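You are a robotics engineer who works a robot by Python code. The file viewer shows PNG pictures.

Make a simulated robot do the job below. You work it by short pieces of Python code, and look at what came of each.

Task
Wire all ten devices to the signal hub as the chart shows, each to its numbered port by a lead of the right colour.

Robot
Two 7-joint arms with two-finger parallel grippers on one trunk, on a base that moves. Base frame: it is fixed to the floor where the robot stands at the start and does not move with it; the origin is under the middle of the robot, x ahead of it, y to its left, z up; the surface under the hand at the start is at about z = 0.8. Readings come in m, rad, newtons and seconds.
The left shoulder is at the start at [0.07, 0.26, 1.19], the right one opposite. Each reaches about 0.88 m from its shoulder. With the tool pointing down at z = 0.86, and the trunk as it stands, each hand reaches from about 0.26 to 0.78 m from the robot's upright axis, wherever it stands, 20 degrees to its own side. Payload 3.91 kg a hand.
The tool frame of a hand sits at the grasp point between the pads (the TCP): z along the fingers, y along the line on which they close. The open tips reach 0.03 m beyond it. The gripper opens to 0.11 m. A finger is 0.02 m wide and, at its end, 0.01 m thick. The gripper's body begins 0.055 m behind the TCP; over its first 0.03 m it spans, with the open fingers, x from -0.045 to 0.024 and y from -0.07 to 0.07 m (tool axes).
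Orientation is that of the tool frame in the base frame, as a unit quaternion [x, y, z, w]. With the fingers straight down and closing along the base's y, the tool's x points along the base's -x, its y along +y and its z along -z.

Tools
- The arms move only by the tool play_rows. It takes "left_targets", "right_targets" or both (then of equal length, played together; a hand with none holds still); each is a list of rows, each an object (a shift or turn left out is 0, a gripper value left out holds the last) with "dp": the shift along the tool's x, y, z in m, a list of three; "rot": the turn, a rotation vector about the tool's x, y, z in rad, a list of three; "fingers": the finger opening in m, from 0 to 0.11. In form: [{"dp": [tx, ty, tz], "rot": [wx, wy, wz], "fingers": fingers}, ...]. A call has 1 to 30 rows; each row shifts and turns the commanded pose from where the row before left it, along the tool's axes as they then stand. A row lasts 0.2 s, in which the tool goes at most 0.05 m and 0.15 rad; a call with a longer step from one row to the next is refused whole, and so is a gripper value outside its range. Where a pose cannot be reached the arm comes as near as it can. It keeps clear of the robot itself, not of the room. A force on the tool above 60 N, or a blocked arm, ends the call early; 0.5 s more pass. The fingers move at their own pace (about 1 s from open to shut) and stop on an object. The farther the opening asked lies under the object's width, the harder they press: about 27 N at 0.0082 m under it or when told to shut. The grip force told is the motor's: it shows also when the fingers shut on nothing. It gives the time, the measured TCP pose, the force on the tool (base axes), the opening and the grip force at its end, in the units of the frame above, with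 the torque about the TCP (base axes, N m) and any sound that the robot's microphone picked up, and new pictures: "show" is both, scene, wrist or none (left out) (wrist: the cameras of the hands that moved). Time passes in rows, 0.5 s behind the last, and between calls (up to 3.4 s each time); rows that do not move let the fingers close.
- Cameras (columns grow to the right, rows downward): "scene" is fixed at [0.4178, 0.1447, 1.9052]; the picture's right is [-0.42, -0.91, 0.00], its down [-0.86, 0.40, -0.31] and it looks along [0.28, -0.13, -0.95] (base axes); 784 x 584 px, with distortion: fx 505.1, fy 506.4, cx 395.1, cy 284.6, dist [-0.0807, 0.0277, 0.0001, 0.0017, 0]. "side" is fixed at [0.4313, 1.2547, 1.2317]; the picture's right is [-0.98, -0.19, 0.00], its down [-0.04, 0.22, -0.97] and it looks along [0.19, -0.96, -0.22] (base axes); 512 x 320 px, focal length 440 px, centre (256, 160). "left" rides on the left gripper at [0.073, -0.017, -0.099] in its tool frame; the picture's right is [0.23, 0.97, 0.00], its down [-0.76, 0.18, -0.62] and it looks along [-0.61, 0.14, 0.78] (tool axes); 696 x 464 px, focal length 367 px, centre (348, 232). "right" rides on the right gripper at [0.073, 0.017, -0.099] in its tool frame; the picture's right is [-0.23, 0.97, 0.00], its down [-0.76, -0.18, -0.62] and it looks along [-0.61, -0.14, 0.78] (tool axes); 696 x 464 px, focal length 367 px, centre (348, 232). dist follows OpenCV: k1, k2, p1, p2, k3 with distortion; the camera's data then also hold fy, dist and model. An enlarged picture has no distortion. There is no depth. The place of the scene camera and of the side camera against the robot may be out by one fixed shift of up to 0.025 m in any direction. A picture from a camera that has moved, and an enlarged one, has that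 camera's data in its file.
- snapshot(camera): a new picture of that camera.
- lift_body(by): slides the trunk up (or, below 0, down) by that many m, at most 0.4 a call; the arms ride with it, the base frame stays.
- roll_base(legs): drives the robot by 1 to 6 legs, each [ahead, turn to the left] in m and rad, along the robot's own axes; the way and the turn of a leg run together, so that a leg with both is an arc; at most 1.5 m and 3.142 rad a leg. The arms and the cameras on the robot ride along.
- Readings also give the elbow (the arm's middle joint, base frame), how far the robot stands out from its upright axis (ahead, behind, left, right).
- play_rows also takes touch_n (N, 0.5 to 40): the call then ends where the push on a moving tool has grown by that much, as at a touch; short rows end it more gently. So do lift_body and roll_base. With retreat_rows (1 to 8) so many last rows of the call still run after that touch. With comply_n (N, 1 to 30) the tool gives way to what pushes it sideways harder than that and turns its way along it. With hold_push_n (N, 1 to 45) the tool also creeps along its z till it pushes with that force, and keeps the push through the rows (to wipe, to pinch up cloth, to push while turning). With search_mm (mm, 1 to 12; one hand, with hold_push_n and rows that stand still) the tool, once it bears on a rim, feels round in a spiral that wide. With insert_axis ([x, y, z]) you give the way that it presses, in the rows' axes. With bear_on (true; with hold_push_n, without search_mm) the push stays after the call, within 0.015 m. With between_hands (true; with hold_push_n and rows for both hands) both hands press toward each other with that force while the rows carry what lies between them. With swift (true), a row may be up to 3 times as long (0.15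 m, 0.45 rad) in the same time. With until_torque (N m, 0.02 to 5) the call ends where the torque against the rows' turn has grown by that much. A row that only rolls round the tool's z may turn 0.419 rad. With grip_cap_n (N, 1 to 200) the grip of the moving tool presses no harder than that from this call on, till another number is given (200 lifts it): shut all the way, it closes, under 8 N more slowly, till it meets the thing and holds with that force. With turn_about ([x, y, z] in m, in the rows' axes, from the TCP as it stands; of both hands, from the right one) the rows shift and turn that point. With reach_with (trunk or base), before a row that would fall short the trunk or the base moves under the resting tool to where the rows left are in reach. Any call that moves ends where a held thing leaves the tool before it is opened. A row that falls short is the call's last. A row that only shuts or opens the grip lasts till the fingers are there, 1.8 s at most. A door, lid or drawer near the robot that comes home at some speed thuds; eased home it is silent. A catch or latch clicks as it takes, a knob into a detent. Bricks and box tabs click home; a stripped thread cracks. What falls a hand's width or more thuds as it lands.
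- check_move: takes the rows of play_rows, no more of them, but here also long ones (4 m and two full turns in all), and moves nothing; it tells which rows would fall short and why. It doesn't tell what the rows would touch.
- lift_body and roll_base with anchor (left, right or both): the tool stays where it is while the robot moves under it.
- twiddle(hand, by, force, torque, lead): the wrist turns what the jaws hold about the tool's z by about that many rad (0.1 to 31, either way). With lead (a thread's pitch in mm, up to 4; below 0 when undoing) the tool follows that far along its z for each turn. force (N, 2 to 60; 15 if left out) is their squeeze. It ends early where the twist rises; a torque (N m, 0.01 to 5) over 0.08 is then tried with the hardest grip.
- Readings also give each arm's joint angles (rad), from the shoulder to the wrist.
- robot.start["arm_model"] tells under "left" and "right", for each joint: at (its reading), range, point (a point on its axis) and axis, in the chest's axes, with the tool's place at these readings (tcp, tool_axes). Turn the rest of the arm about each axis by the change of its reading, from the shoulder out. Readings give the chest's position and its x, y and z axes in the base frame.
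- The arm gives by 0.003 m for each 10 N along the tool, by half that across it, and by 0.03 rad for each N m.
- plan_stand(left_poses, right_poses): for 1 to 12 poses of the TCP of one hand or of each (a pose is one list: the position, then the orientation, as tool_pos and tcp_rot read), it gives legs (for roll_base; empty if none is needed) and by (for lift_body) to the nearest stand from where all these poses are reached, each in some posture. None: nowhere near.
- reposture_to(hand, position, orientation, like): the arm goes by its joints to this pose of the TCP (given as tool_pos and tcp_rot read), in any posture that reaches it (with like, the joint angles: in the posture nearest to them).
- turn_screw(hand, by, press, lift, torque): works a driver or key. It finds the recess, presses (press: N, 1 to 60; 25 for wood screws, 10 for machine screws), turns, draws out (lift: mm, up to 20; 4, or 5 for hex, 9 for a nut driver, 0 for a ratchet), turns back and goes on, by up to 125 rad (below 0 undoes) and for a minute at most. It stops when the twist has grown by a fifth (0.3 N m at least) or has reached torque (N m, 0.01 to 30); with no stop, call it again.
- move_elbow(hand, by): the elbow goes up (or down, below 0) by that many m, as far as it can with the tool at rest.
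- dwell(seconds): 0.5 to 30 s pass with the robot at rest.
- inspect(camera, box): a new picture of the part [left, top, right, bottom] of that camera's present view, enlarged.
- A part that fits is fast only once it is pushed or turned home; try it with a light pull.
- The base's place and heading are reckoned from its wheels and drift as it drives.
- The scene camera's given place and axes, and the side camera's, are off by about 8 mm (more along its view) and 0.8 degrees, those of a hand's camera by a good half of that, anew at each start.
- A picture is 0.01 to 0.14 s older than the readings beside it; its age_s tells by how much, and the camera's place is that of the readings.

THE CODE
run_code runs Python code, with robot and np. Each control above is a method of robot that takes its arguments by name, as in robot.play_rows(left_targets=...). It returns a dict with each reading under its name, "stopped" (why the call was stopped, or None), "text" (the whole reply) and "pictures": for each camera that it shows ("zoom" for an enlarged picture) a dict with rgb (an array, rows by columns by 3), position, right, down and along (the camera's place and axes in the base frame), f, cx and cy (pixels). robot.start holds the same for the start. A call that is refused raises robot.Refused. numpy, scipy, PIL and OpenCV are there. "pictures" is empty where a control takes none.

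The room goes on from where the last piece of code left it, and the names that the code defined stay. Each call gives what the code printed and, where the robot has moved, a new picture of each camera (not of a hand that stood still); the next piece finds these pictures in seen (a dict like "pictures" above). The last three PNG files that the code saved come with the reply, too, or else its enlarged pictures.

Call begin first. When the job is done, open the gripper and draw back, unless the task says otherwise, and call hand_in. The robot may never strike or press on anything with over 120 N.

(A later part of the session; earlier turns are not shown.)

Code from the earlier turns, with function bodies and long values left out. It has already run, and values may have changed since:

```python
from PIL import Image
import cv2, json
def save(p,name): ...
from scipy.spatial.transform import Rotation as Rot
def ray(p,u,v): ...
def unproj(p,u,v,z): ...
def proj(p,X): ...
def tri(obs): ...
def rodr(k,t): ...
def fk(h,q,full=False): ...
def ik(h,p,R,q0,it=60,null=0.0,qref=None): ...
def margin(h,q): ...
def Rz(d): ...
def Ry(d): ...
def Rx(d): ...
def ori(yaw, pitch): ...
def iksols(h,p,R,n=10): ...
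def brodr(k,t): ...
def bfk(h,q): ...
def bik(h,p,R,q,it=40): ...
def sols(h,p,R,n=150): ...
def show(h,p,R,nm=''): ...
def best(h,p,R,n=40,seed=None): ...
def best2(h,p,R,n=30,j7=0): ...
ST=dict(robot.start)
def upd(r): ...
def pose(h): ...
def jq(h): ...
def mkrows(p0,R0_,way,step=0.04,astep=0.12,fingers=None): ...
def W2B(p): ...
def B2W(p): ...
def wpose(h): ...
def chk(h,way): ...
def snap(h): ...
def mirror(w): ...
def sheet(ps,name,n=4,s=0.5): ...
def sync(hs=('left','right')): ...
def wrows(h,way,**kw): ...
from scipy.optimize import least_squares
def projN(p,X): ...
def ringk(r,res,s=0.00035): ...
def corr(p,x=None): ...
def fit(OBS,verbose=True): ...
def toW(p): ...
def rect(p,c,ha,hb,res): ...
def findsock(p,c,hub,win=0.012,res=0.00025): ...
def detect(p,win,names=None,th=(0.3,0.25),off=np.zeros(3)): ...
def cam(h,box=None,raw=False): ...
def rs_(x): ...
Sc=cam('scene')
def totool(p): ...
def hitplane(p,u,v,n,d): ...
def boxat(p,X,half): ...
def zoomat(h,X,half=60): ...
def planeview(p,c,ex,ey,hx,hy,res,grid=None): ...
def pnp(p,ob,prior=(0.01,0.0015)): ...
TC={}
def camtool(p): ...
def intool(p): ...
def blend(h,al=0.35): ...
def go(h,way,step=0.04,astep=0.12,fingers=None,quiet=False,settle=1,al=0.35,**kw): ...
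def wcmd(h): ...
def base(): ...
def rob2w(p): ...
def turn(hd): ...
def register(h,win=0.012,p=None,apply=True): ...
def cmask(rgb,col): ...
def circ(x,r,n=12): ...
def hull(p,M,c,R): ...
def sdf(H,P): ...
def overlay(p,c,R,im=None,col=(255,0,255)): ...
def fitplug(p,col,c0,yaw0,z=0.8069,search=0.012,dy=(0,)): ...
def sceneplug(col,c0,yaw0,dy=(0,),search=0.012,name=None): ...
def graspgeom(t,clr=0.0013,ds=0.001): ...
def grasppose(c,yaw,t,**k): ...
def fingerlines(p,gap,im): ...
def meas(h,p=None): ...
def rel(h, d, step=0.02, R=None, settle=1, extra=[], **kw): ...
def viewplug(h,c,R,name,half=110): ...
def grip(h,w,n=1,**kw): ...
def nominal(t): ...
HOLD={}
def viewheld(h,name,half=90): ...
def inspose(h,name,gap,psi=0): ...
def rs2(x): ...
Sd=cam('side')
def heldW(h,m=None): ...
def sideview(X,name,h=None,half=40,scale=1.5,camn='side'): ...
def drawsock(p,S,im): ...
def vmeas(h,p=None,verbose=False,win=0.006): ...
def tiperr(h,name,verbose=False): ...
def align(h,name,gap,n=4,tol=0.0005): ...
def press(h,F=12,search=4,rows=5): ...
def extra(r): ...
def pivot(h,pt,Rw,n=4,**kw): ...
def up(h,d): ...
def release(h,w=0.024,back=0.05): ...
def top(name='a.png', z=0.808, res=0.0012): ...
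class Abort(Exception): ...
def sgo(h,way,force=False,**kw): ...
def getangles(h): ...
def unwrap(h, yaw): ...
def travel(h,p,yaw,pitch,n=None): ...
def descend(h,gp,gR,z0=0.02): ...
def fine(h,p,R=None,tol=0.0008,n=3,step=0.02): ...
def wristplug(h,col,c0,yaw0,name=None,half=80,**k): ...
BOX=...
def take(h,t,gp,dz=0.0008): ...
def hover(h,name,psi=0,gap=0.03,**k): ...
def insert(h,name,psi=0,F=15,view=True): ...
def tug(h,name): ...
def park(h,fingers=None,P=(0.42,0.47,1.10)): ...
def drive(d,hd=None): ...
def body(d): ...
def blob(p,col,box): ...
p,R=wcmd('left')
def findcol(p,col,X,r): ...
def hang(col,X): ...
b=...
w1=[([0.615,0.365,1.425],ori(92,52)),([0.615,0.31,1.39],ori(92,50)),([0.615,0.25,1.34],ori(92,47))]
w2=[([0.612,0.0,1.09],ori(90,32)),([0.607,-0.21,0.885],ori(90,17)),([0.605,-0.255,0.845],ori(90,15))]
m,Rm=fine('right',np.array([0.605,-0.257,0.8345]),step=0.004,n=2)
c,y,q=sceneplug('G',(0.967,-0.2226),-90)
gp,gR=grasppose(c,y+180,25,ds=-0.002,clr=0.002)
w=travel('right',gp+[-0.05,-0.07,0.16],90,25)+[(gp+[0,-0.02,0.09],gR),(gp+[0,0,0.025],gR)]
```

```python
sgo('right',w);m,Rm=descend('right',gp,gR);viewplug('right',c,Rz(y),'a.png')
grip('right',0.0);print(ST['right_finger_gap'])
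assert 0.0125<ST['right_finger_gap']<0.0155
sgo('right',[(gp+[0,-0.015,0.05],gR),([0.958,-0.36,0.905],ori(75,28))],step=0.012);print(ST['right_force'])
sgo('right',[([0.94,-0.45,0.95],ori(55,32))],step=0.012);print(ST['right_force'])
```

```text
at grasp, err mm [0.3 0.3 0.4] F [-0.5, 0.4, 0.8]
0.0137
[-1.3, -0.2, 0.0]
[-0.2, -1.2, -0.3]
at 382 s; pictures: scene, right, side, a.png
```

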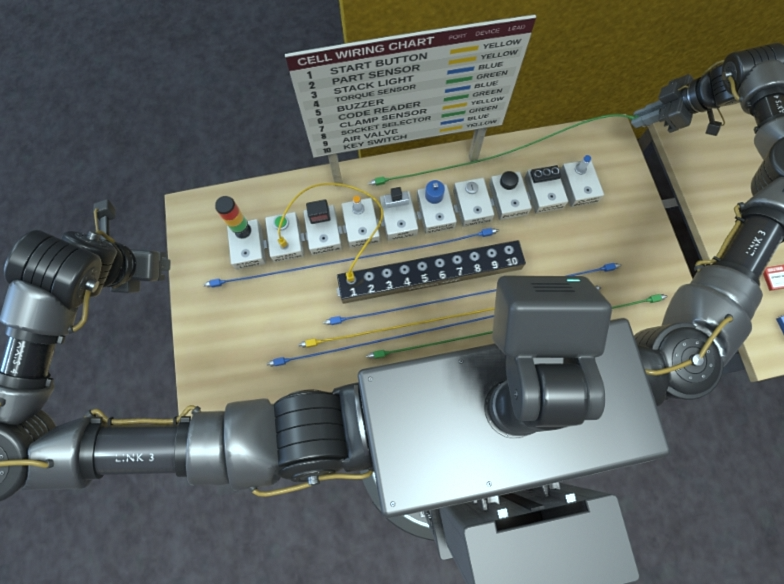

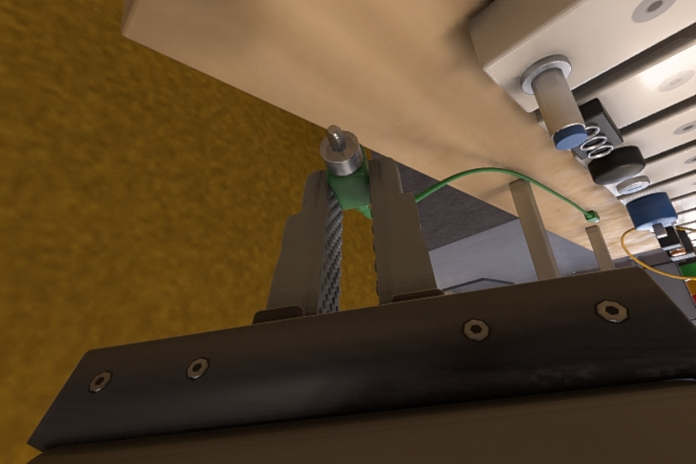

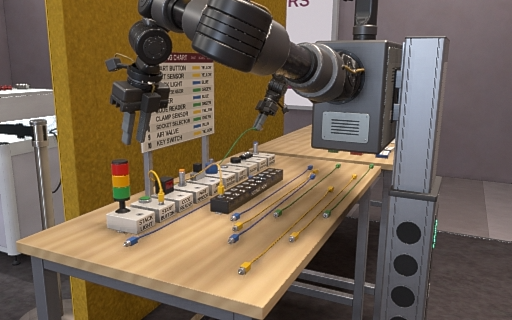

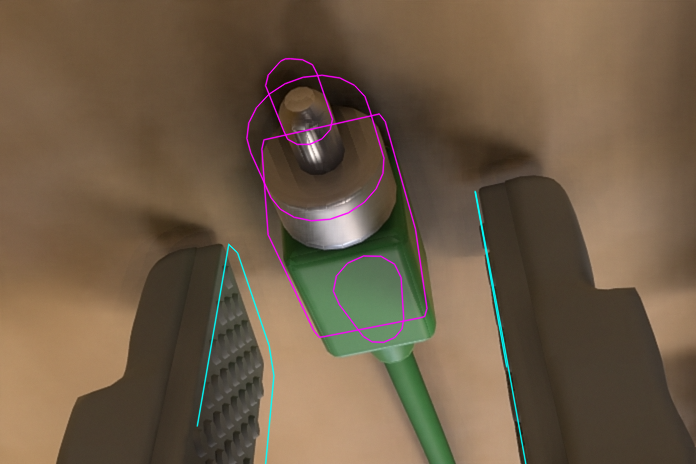

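```python
yaw,pit=50,32
for w in [[([0.93,-0.45,1.0],ori(yaw,pit)),([0.925,-0.46,1.1],ori(yaw,pit))],[([0.925,-0.46,1.22],ori(yaw,pit+10))]]:
    sgo('right',w,step=0.015);print(ST['right_force'])
r=upd(robot.lift_body(by=0.23,touch_n=6));sync();print(wpose('right')[0],ST['right_force'],extra(r))
upd(robot.dwell(seconds=4))
save(cam('side',[200,0,400,190]),'a.png')
sgo('right',[([0.90,-0.47,1.46],ori(55,42))],step=0.005)
sgo('right',[([0.78,-0.46,1.47],ori(65,48))],step=0.01)
r=upd(robot.roll_base(legs=[[-0.26,0]],touch_n=20));sync();print(base(),wpose('right')[0],extra(r))
upd(robot.dwell(seconds=2))
```

```text
[0.4, -0.3, 0.3]
[-0.6, 0.1, -1.0]
[ 0.9263 -0.4602  1.4497] [0.2, -0.8, -0.6] 
CHECK right hand would fall short: row 1 (row 1: joint 3 at its end (1 is at the shoulder); short by 0.009 m and 0.035 rad; another posture of the arm reaches the last pose; with reach_with the robot looks for a place from which the rows are in reach)
Traceback (most recent call last):
  File "code50", line 7, in <module>
    sgo('right',[([0.90,-0.47,1.46],ori(55,42))],step=0.005)
    ~~~^^^^^^^^^^^^^^^^^^^^^^^^^^^^^^^^^^^^^^^^^^^^^^^^^^^^^
  File "code31", line 6, in sgo
    if not force: raise Abort('reach')
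                  ^^^^^^^^^^^^^^^^^^^^
Abort: reach
at 407 s; pictures: scene, right, left, side, a.png
```

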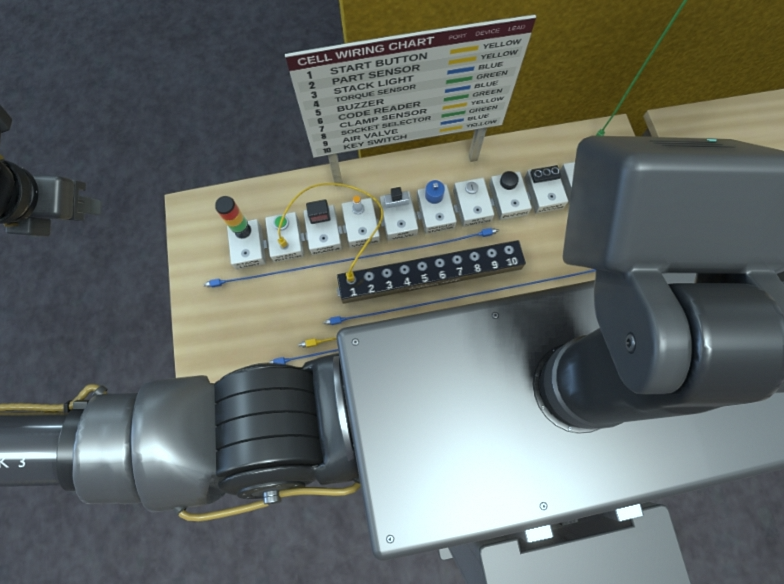

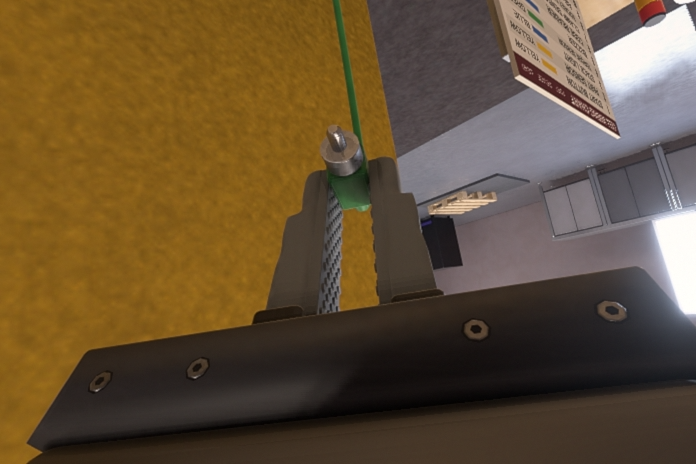

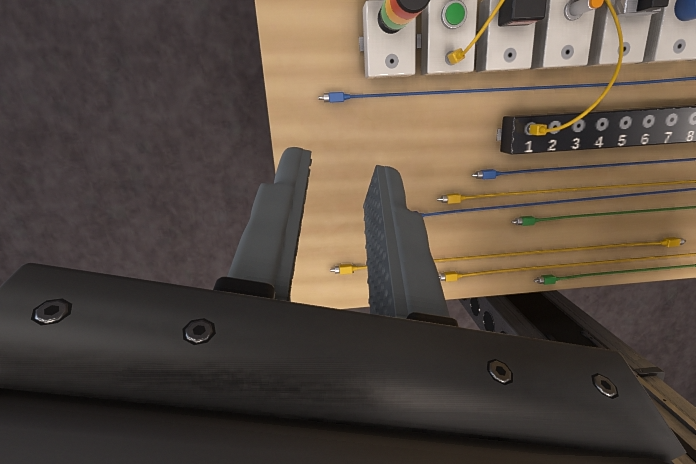

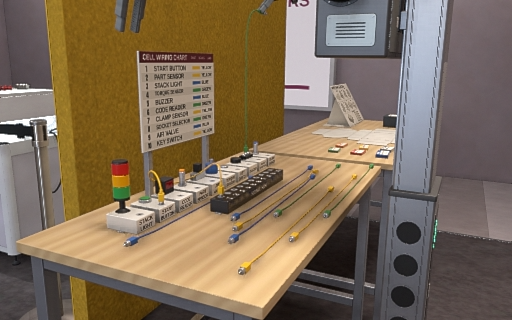

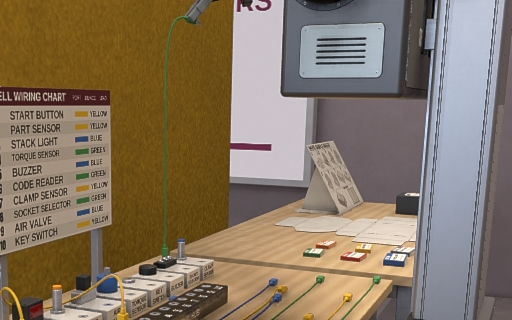

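```python
print(tri([(Sc,600,134),(Sd,246,143)]),jq('right'))
sgo('right',[([0.91,-0.47,1.465],ori(35,55))],step=0.005,astep=0.03)
r=upd(robot.roll_base(legs=[[-0.27,0]],touch_n=20));sync();print(base(),wpose('right')[0],extra(r))
upd(robot.dwell(seconds=2))
w0=[([0.53,-0.3,1.47],ori(70,58))];w1=[([0.525,0.0,1.47],ori(90,60)),([0.525,0.34,1.46],ori(92,62))]
print(chk('right',w0+w1))
```

```text
(array([ 0.9646, -0.3776,  0.8688]), [np.float64(0.003579464930376565), np.float64(0.0035794649303765437)]) [ 2.328  0.813 -2.442  0.726 -1.248  1.161  0.756]
(array([0.0521, 0.1008]), np.float64(-0.8848356309693983)) [ 0.6293 -0.471   1.4641] 
every row is in reach
at 420 s; pictures: scene, right, left, side
```

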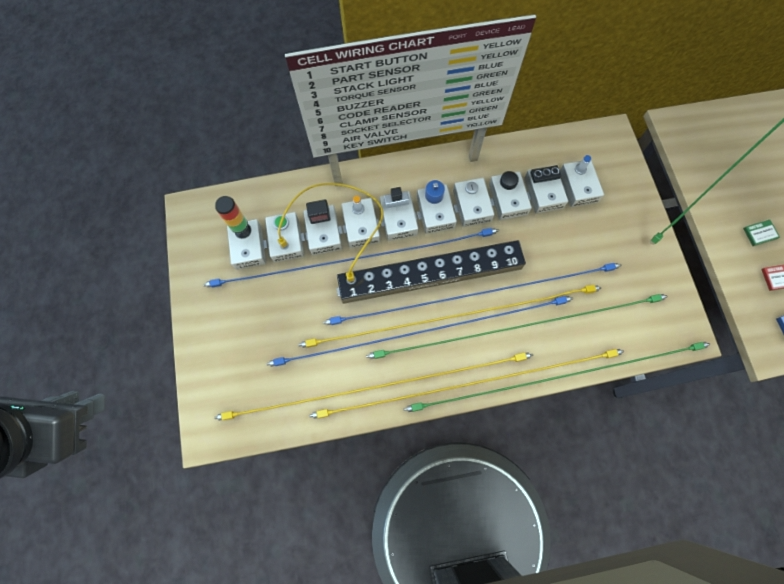

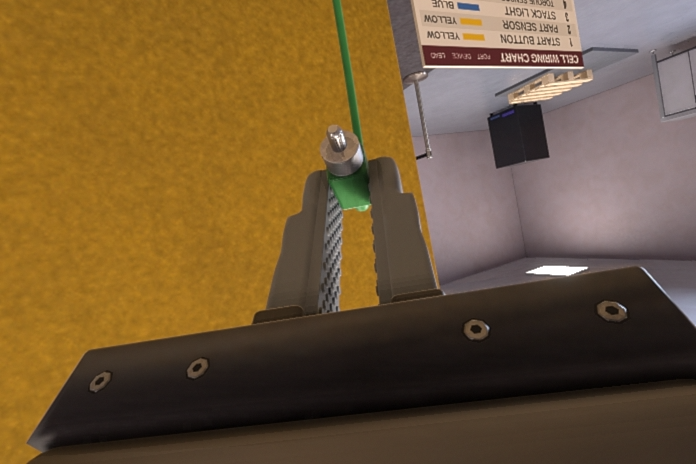

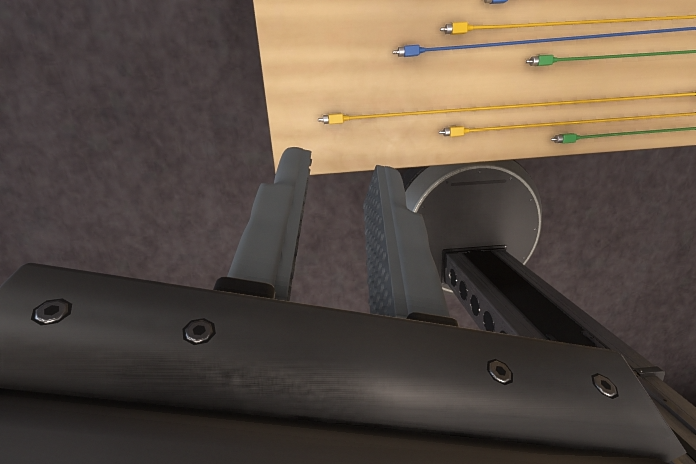

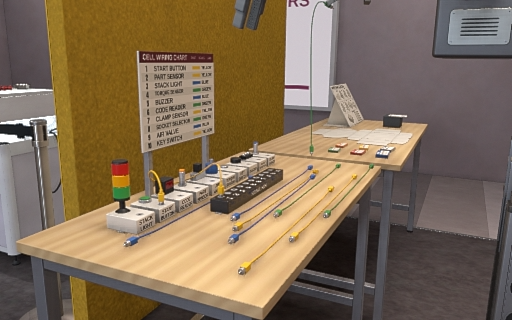

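```python
sgo('right',w0,step=0.012,astep=0.04);sgo('right',w1[:1],step=0.014);sgo('right',w1[1:],step=0.013)
upd(robot.dwell(seconds=6))
wa=[([0.525,0.325,1.425],ori(92,62)),([0.525,0.27,1.39],ori(92,60)),([0.525,0.21,1.34],ori(92,57))]
wb=[([0.525,-0.04,1.09],ori(90,42)),([0.522,-0.245,0.885],ori(90,27)),([0.520,-0.29,0.845],ori(90,25))]
print(chk('right',wa+wb))
sgo('right',wa,step=0.008);save(cam('scene',[180,290,420,470]),'a.png')
sgo('right',wb,step=0.018);print(ST['right_force'])
```

```text
every row is in reach
[-0.4, 0.1, 0.0]
at 462 s; pictures: scene, right, side, a.png
```

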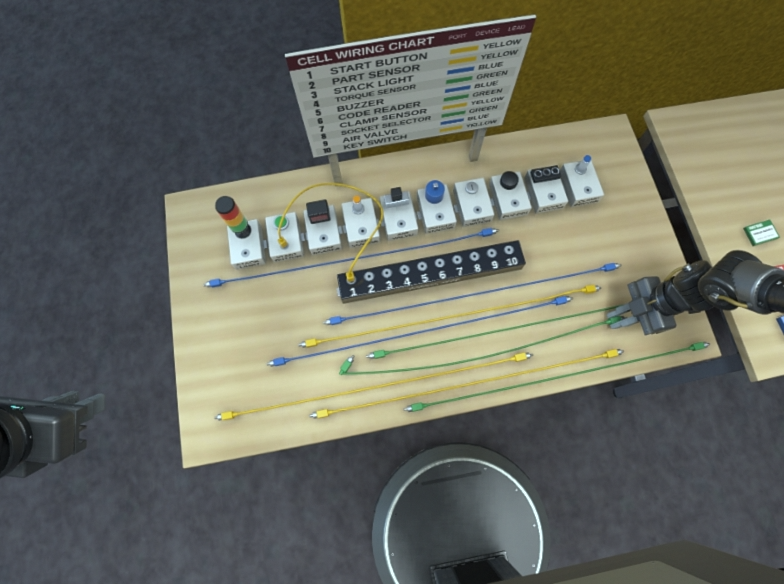

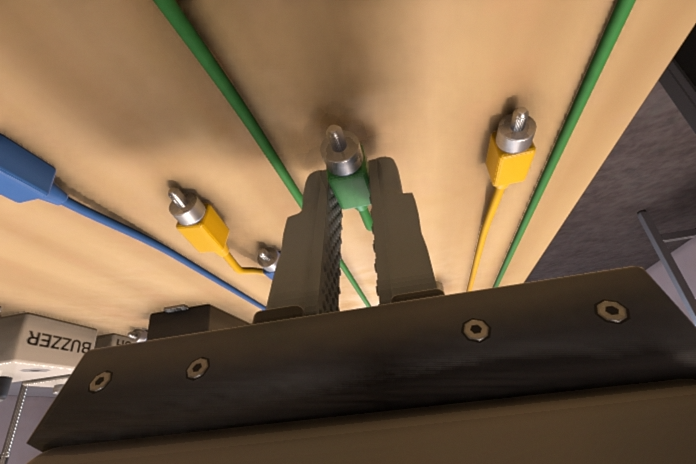

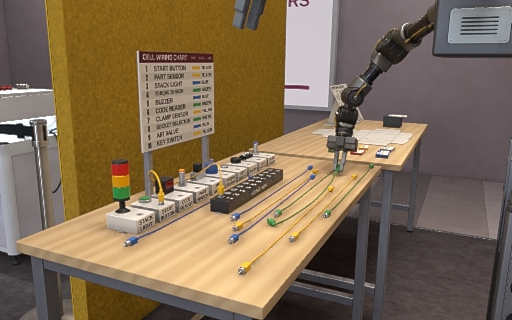

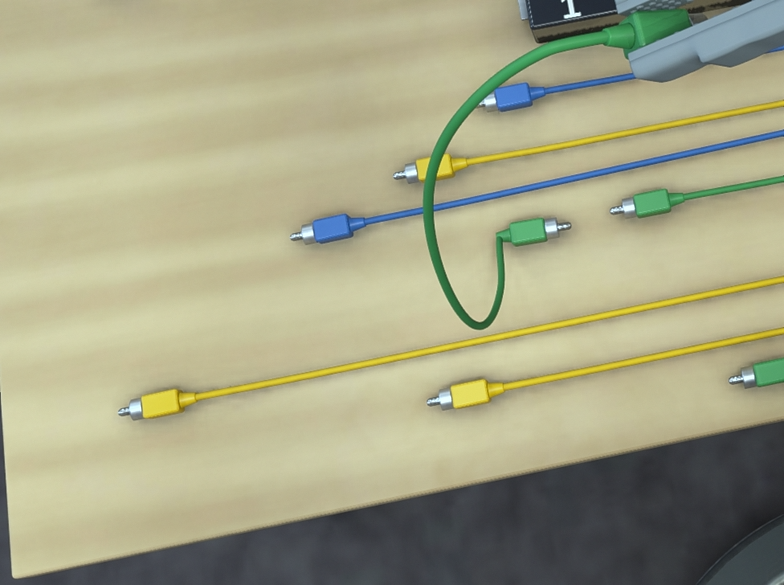

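```python
sgo('right',[([0.505,-0.37,0.845],ori(90,25))],step=0.006)
p=cam('scene',[280,310,440,430]);save(p,'a.png');print(ST['right_force'])
```

```text
[0.1, -0.2, -0.4]
at 465 s; pictures: scene, right, side, a.png
```

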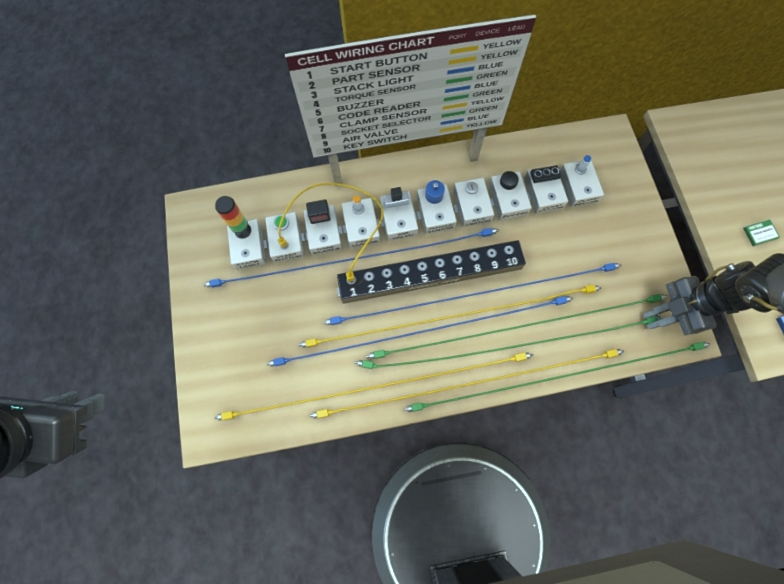

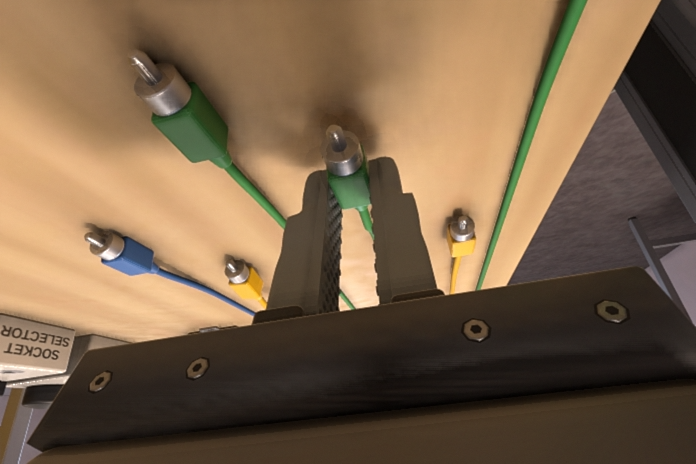

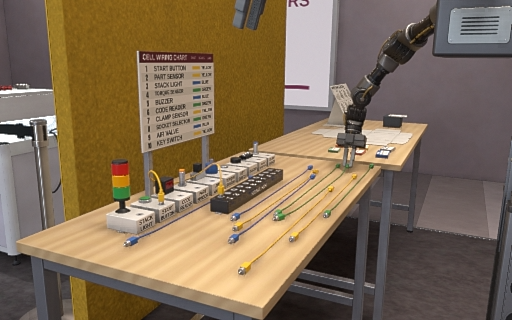

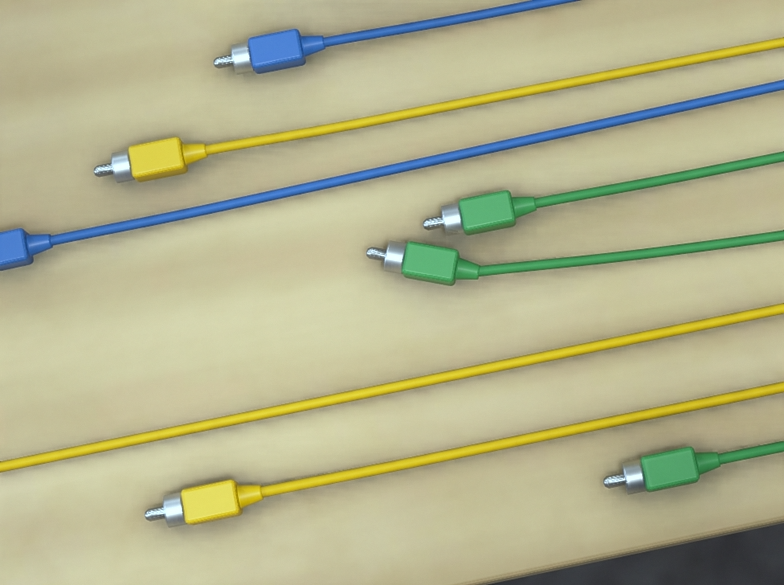

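```python
sgo('right',[([0.495,-0.44,0.845],ori(90,25))],step=0.008)
m,Rm=fine('right',np.array([0.495,-0.442,0.835]),step=0.004,n=2);print(m,ST['right_force'])
grip('right',0.03);sgo('right',[([0.50,-0.44,0.95],ori(90,25)),([0.55,-0.38,1.28],ori(140,-5))],step=0.04)
body(-0.18);drive(0.08);park('right');park('left');print(ST['trunk travel left (down, up)'])
top()
```

```text
[ 0.4956 -0.4415  0.8349] [-0.6, -0.1, 0.1]
base (array([0.1362, 0.0963]), np.float64(-0.8848356309693983)) 
right at [ 0.5524 -0.385   1.0977] err mm [ 3.5 -4.9 -2.3] deg 0.1 mg 0.08 F [0.2, -0.2, -0.4] gap 0.0299
[-0.75, 0.19]
at 483 s; pictures: scene, right, left, side, a.png
```

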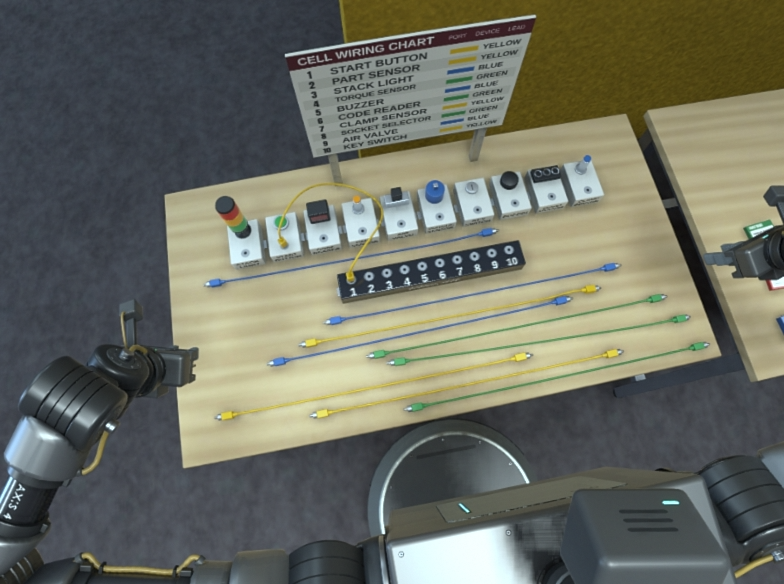

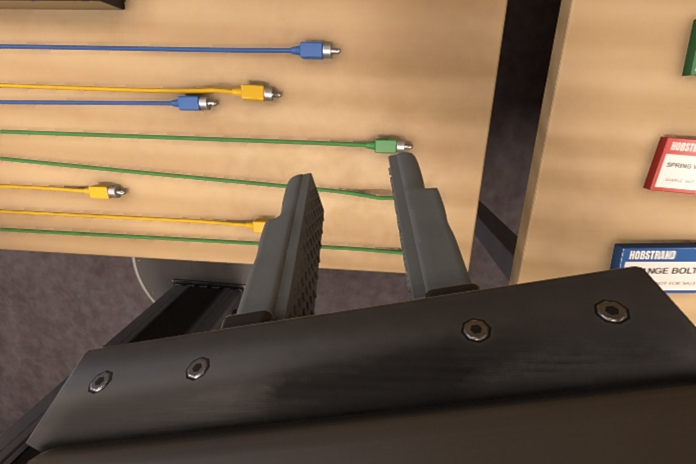

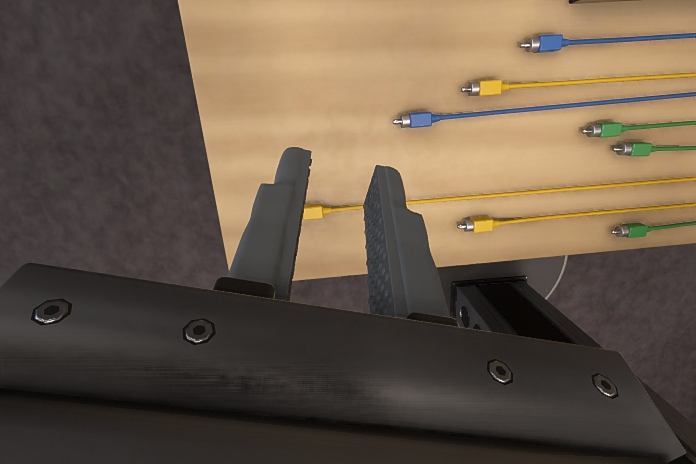

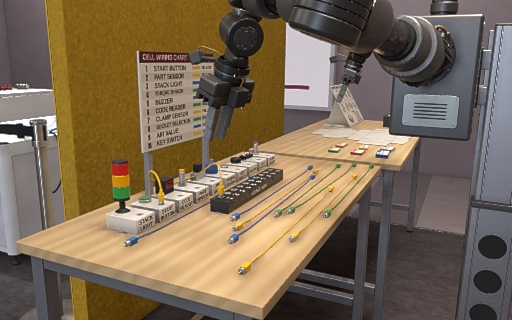

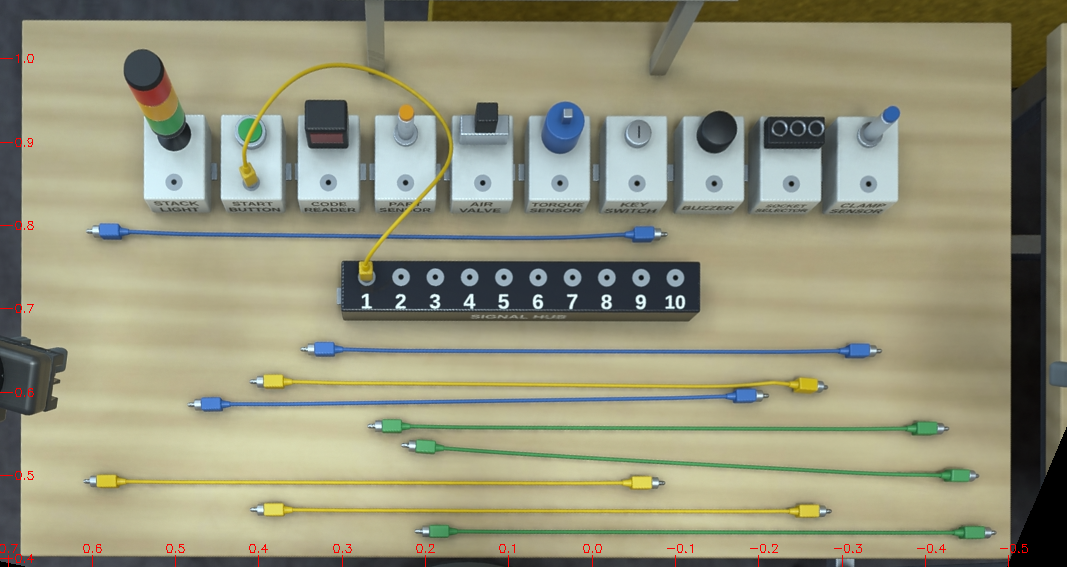

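```python
PZ=0.8076
def sceneplug(col,c0,yaw0,dy=(0,),search=0.012,name=None):
    p=cam('scene',boxat(Sc,np.r_[c0[:2],0.807],66));c,y,q=fitplug(p,col,np.array(c0),yaw0,z=PZ,search=search,dy=dy)
    if name: Image.fromarray(overlay(p,c,Rz(y))).save(name)
    return c,y,q
def aim(h,c,off=10):
    d=np.array(c[:2])-base()[0];return np.degrees(np.arctan2(d[1],d[0]))-(off if h=='left' else -off)
def prepick(h,c,y,t,hd=None,opening=0.03,gy=None,look=None,clr=0.002,name='b.png'):
    hd=aim(h,c) if hd is None else hd
    if abs(hd-base()[1])>4: turn(hd)
    hd=base()[1];sg=1 if h=='left' else -1
    if look is None:
        b0=base()[0];look=np.array([0.70,np.clip(b0[1]+0.57*np.tan(np.radians(hd+10*sg)),-0.12,0.3),1.04])
    sgo(h,travel(h,look,180+hd,-30),fingers=opening,step=0.05,astep=0.15);register(h,win=0.016)
    gy=y if gy is None else gy;gp,gR=grasppose(c,gy,t,clr=clr)
    sgo(h,travel(h,gp+[0,0,0.16],gy,t*0.8)+[(gp+[0,0,0.08],gR),(gp+[0,0,0.025],gR)],step=0.04,astep=0.13)
    m,Rm=descend(h,gp,gR);viewplug(h,c,Rz(y),name);return gp,gR
c,y,q=sceneplug('B',(0.789,-0.062),-90);print(c,y,q)
gp,gR=prepick('left',c,y,43,gy=-90)
```

```text
[ 0.7892 -0.0618  0.8076] -89.35136593553345 0.979472277010147
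base (array([0.1291, 0.1014]), np.float64(-23.230189641071508))
register 10 shift mm [ 3.2 -4.2 -0.4] deg [-0.02 -0.01 -0.31] px 0.05
STOPPED: stopped in row 4 (left hand): the force on the tool changed by as much as was asked; the commanded pose now lies on the row's line, as far along as the tool got
[0.2, 0.4, 1.4] [ 0.0003 -0.0005  0.0179]
Traceback (most recent call last):
  File "code55", line 19, in <module>
    gp,gR=prepick('left',c,y,43,gy=-90)
          ~~~~~~~^^^^^^^^^^^^^^^^^^^^^^
  File "code55", line 17, in prepick
    m,Rm=descend(h,gp,gR);viewplug(h,c,Rz(y),name);return gp,gR
         ~~~~~~~^^^^^^^^^
  File "code31", line 22, in descend
    if r['stopped']: print(ST[h+'_force'],wpose(h)[0]-gp);raise Abort('touch on descent')
                                                          ^^^^^^^^^^^^^^^^^^^^^^^^^^^^^^^
Abort: touch on descent
at 496 s; pictures: scene, right, left, side, 571_zoom.png
```

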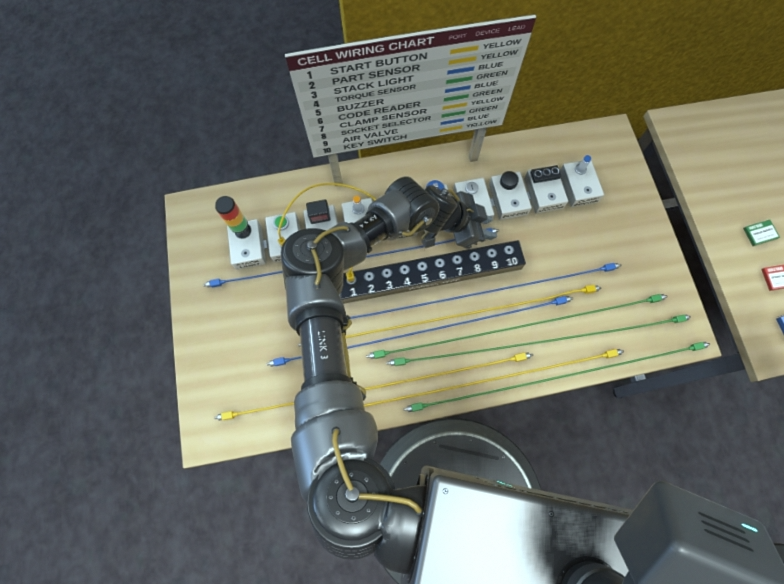

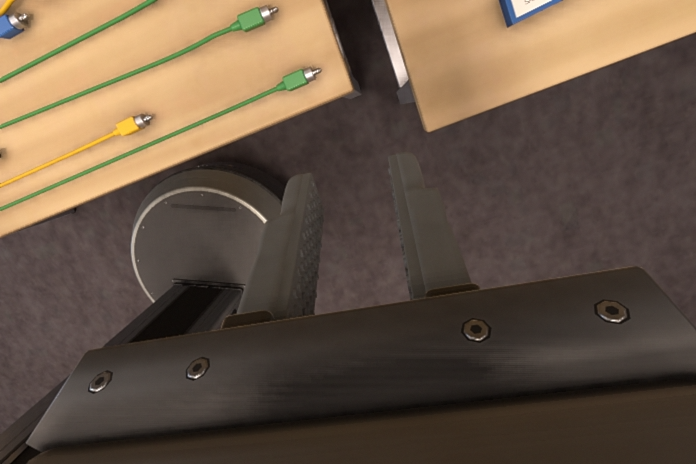

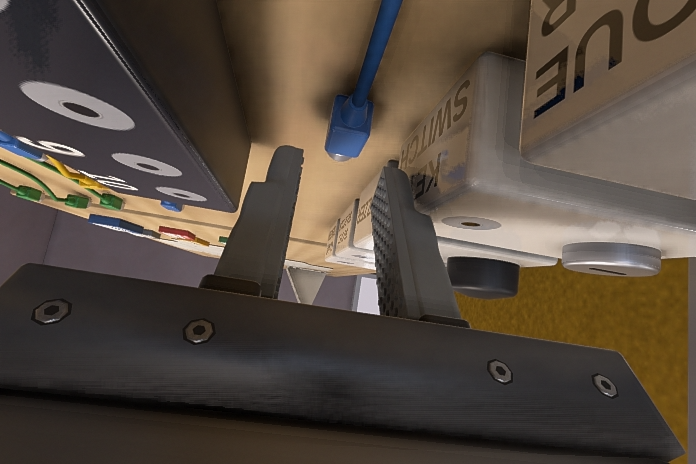

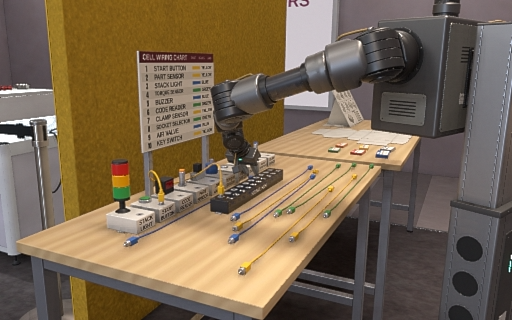

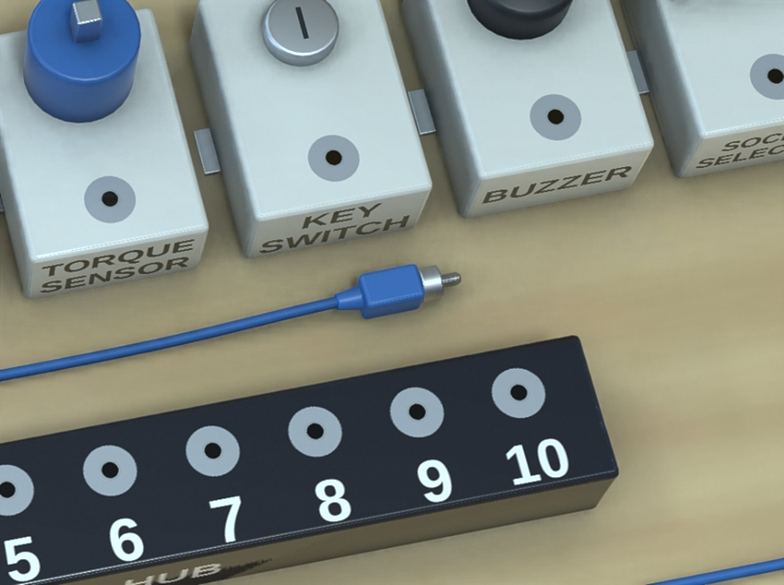

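```python
rel('left',np.array([-0.002,0,0.004]));grip('left',0.022)
gp,gR=grasppose(c+[-0.0018,0,0],-86,42,clr=0.002)
m,Rm=descend('left',gp,gR);viewplug('left',c,Rz(y),'b.png')
```

```text
at grasp, err mm [-0.6 -0.4 -0.8] F [-0.1, -0.1, -0.8]
at 502 s; pictures: scene, left, side, b.png
```

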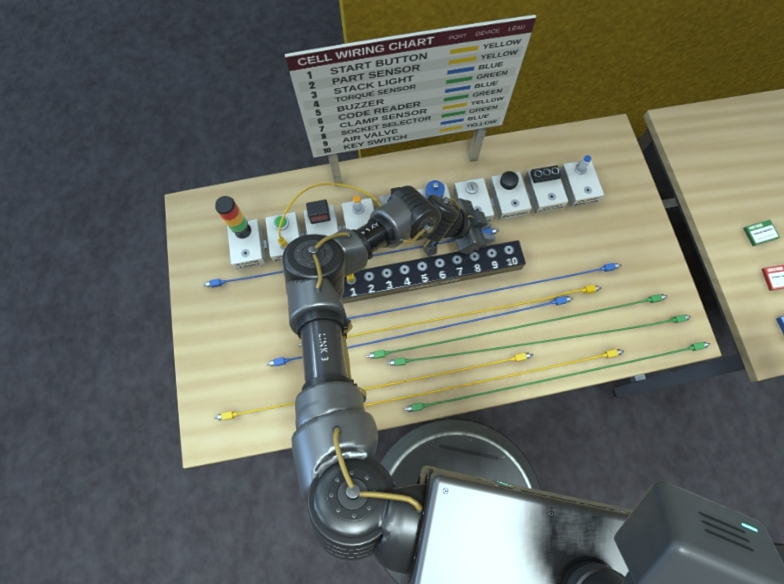

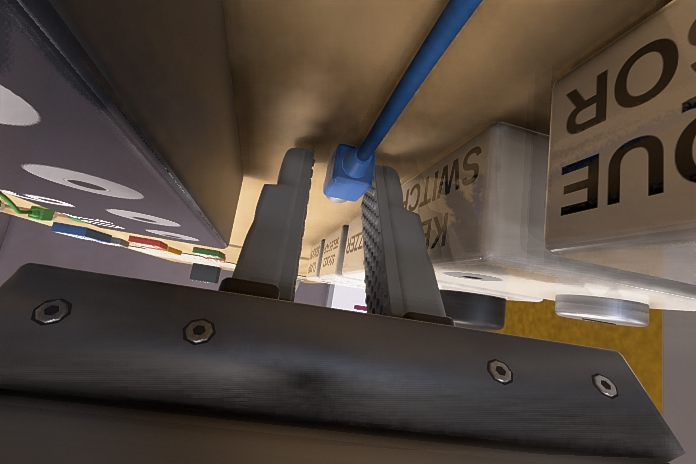

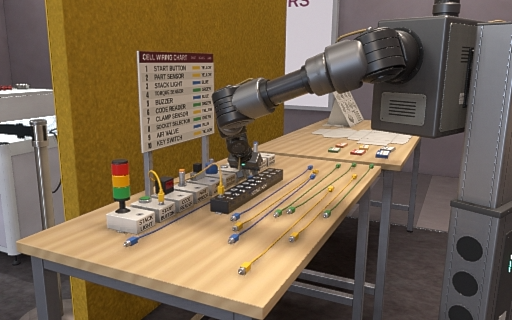

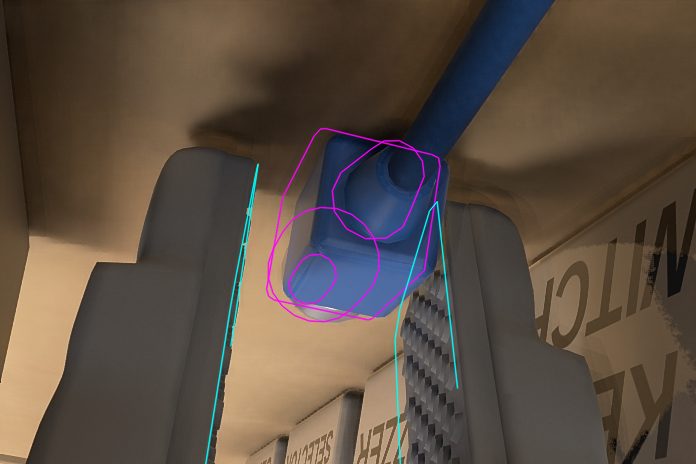

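```python
def fitheld(h,col,name=None,apply=True):
    c0,R0h=HOLD[h];p=cam(h);p=cam(h,boxat(intool(p),c0,62));T=intool(p)
    f=cv2.GaussianBlur(p['rgb'].astype(np.float32),(0,0),1.0)+4
    m=cmask(p['rgb'],col) if col!='Y' else 1/(1+np.exp(-np.clip((f[...,1]/f[...,2]-1.85)/0.08,-20,20)))
    H,W=m.shape;Y,X=np.mgrid[0:H:3,0:W:3];P=np.c_[X.ravel()+.5,Y.ravel()+.5];M=m[Y,X].ravel();sc=T['f']/projN(T,c0)[1][0]
    d0=sdf(hull(T,BOX,c0,R0h),P)/sc
    sg=np.sign(TC[h][0][1]);FB=np.array([[x,sg*y,z] for x in(-.0115,.0115) for y in(.006,.02) for z in(-.03,.0315)])
    keep=(d0<0.004)&(sdf(hull(T,FB,np.zeros(3),np.eye(3)),P)>0)
    cab=((d0>0.0028)&(d0<0.005)&(M>0.5)).reshape(X.shape).astype(np.uint8);k=int(0.0045*sc/3)
    keep&=~(cv2.dilate(cab,cv2.getStructuringElement(cv2.MORPH_ELLIPSE,(2*k+1,2*k+1)))>0).ravel()
    P,M=P[keep],M[keep]
    def mk(x): return c0+R0h@np.array([0,x[0],x[1]]),R0h@Rot.from_rotvec([0,x[2],0]).as_matrix()
    def res(x,s):
        c,R=mk(x);d=sdf(hull(T,BOX,c,R),P);return np.r_[1/(1+np.exp(np.clip(d/(s*sc),-30,30)))-M,x[0]/0.0005,x[2]/0.01]
    x=np.zeros(3)
    for s in(0.0005,0.00012): r=least_squares(res,x,args=(s,),x_scale=[.001,.001,.03],max_nfev=15);x=r.x
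    c,R=mk(x);mis=float((np.abs(r.fun[:-2])>0.5).mean())
    print('held fit dy %.2f dz %.2f pitch %.1f mis %.3f'%(x[0]*1e3,x[1]*1e3,np.degrees(x[2]),mis))
    if name: Image.fromarray(overlay(T,c,R)).save(name)
    if apply and mis<0.05: HOLD[h]=(c,R)
    return x,mis
take('left',42,gp)
sgo('left',[([0.775,-0.2,0.91],ori(-88,40)),([0.765,-0.29,0.95],ori(-85,35))],step=0.02);print(ST['left_force'])
sgo('left',[([0.76,-0.28,1.0],ori(-130,0)),([0.76,-0.26,1.03],ori(-175,-30)),([0.76,-0.24,1.03],ori(-200,-48))],step=0.02,astep=0.1);print(ST['left_force'])
fitheld('left','B','a.png',apply=False)
```

```text
grip 0.0139 27.0 [-0.2, 0.6, 1.2]
lifted 0.0139 [0.5, -0.5, -1.1]
[0.0, -0.3, -1.3]
CHECK left hand would fall short: row 1, 2, 3, 4, 5, 6, 7, 8 (row 1: joint 2, 3 at its end (1 is at the shoulder); short by 0.011 m and 0.209 rad; another posture of the arm reaches the last pose; with reach_with the robot looks for a place from which the rows are in reach)
Traceback (most recent call last):
  File "code57", line 24, in <module>
    sgo('left',[([0.76,-0.28,1.0],ori(-130,0)),([0.76,-0.26,1.03],ori(-175,-30)),([0.76,-0.24,1.03],ori(-200,-48))],step=0.02,astep=0.1);print(ST['left_force'])
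    ~~~^^^^^^^^^^^^^^^^^^^^^^^^^^^^^^^^^^^^^^^^^^^^^^^^^^^^^^^^^^^^^^^^^^^^^^^^^^^^^^^^^^^^^^^^^^^^^^^^^^^^^^^^^^^^^^^^^^^^^^^^^^^^^^^^^
  File "code31", line 6, in sgo
    if not force: raise Abort('reach')
                  ^^^^^^^^^^^^^^^^^^^^
Abort: reach
at 507 s; pictures: scene, left, side
```

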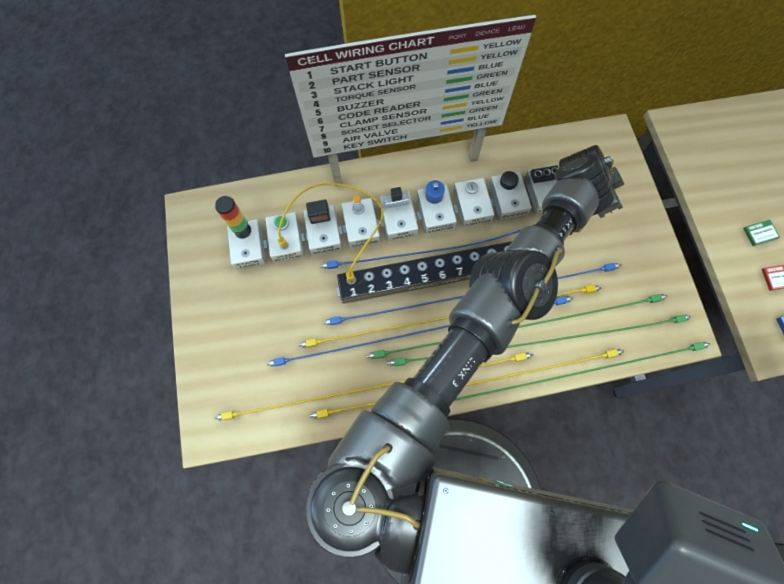

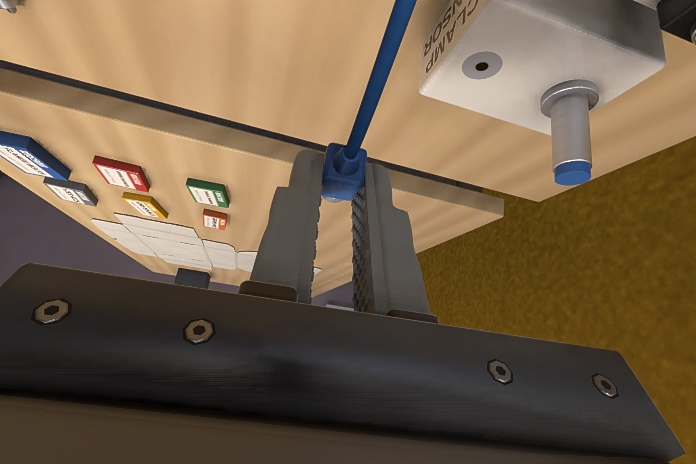

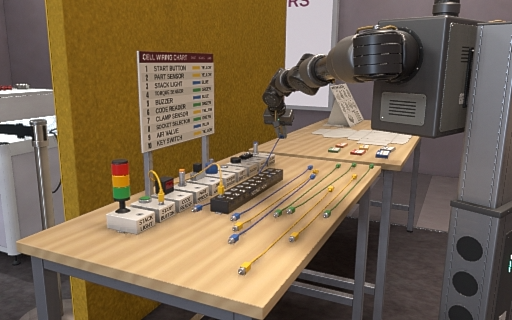

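```python
r=upd(robot.lift_body(by=0.10,touch_n=5));sync()
r=upd(robot.roll_base(legs=[[0,float(np.radians(-9))]],touch_n=5));sync();print(base(),wpose('left')[0],ST['left_force'])
print(sceneplug('B',(0.782,0.2),90,search=0.04,name='a.png'))
```

```text
(array([0.1364, 0.0967]), np.float64(-32.30803015410188)) [ 0.6988 -0.3861  1.05  ] [-0.4, -0.1, 0.0]
(array([0.7381, 0.2082, 0.8076]), 90.29512764596032, 0.8963626263615674)
at 516 s; pictures: scene, right, left, side, a.png
```

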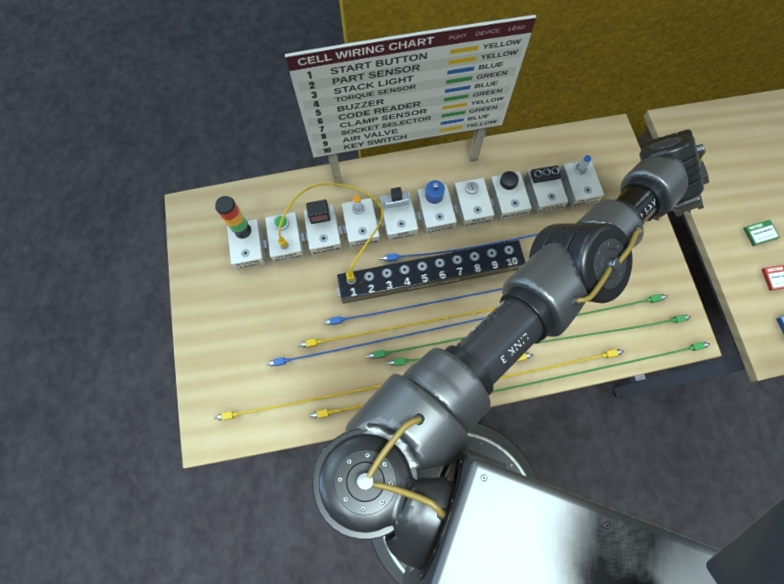

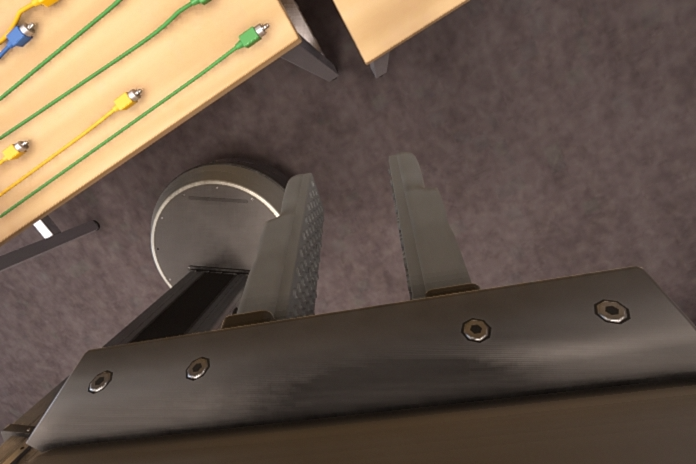

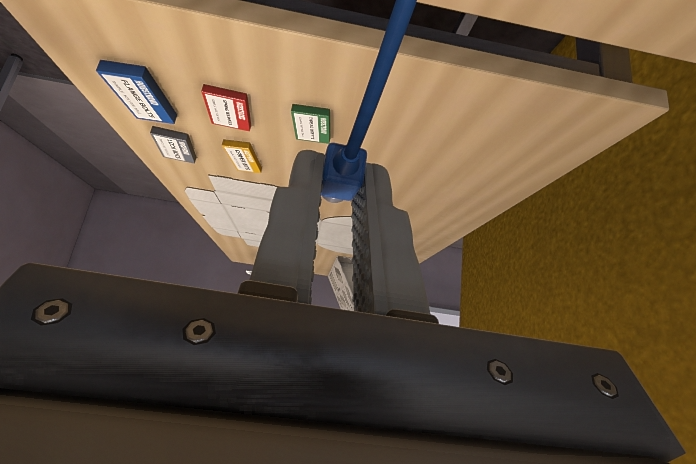

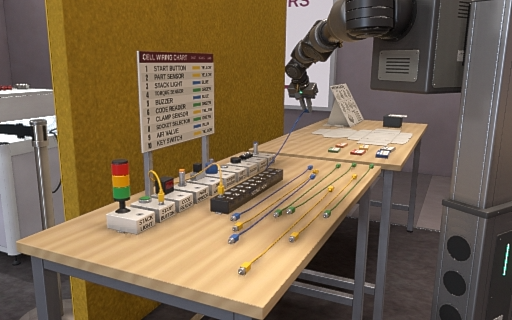

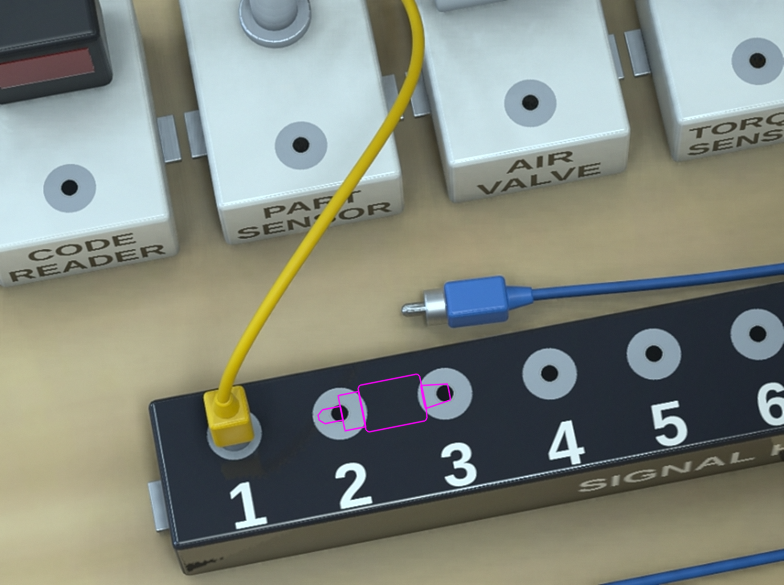

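```python
def cmask(rgb,col):
    f=cv2.GaussianBlur(rgb.astype(np.float32),(0,0),0.8)+4;R,G,B=f[...,0],f[...,1],f[...,2]
    if col=='Y': v=np.minimum((G/B-2.15)/0.15,(R/G-0.98)/0.03)
    elif col=='B': v=np.minimum((B/R-1.4)/0.06,(B-R-30)/3)
    else: v=np.minimum(np.minimum((G/R-1.15)/0.04,(G/B-1.15)/0.04),(G-R-12)/2)
    return 1/(1+np.exp(-np.clip(v,-20,20)))
print(sceneplug('B',(0.775,0.165),85))
def mgat(h,p,R,hd,j7=0,b0=None):
    b0=base()[0] if b0 is None else b0;q=Rz(-hd)@(np.array(p)-np.r_[b0,ST['chest position'][2]]);Rr=Rz(-hd)@R
    if h=='right': M=np.diag([1,-1,1.]);q=M@q;Rr=M@Rr@M
    return best2('left',q,Rr,j7=j7)[0]
def instable(h,name,psis,hds):
    print(name,'hd',hds)
    for psi in psis:
        ip,iR=inspose(h,name,0.0,psi);print(' psi',psi,[round(float(mgat(h,ip,iR,hd,-.3)),2) for hd in hds])
sgo('left',[([0.73,-0.27,1.03],ori(-95,35)),([0.74,-0.2,1.03],ori(-135,0)),([0.75,-0.17,1.03],ori(-180,-30)),([0.75,-0.17,1.03],ori(-210,-48))],step=0.02,astep=0.1)
body(-0.06);print(ST['chest position'])
instable('left','P9',[0,-10,-20],[-35,-25,-15,-5])
fitheld('left','B','a.png',apply=False)
```

```text
(array([0.7726, 0.1683, 0.8076]), 85.59247985220746, 0.9507157331348199)
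[0.1536, 0.0643, 1.2738]
P9 hd [-35, -25, -15, -5]
 psi 0 [0.08, 0.29, 0.41, 0.28]
 psi -10 [0.34, 0.41, 0.54, 0.37]
 psi -20 [0.19, 0.6, 0.63, 0.44]
held fit dy 0.70 dz -7.19 pitch 0.3 mis 0.065
at 525 s; pictures: scene, right, left, side, a.png
```

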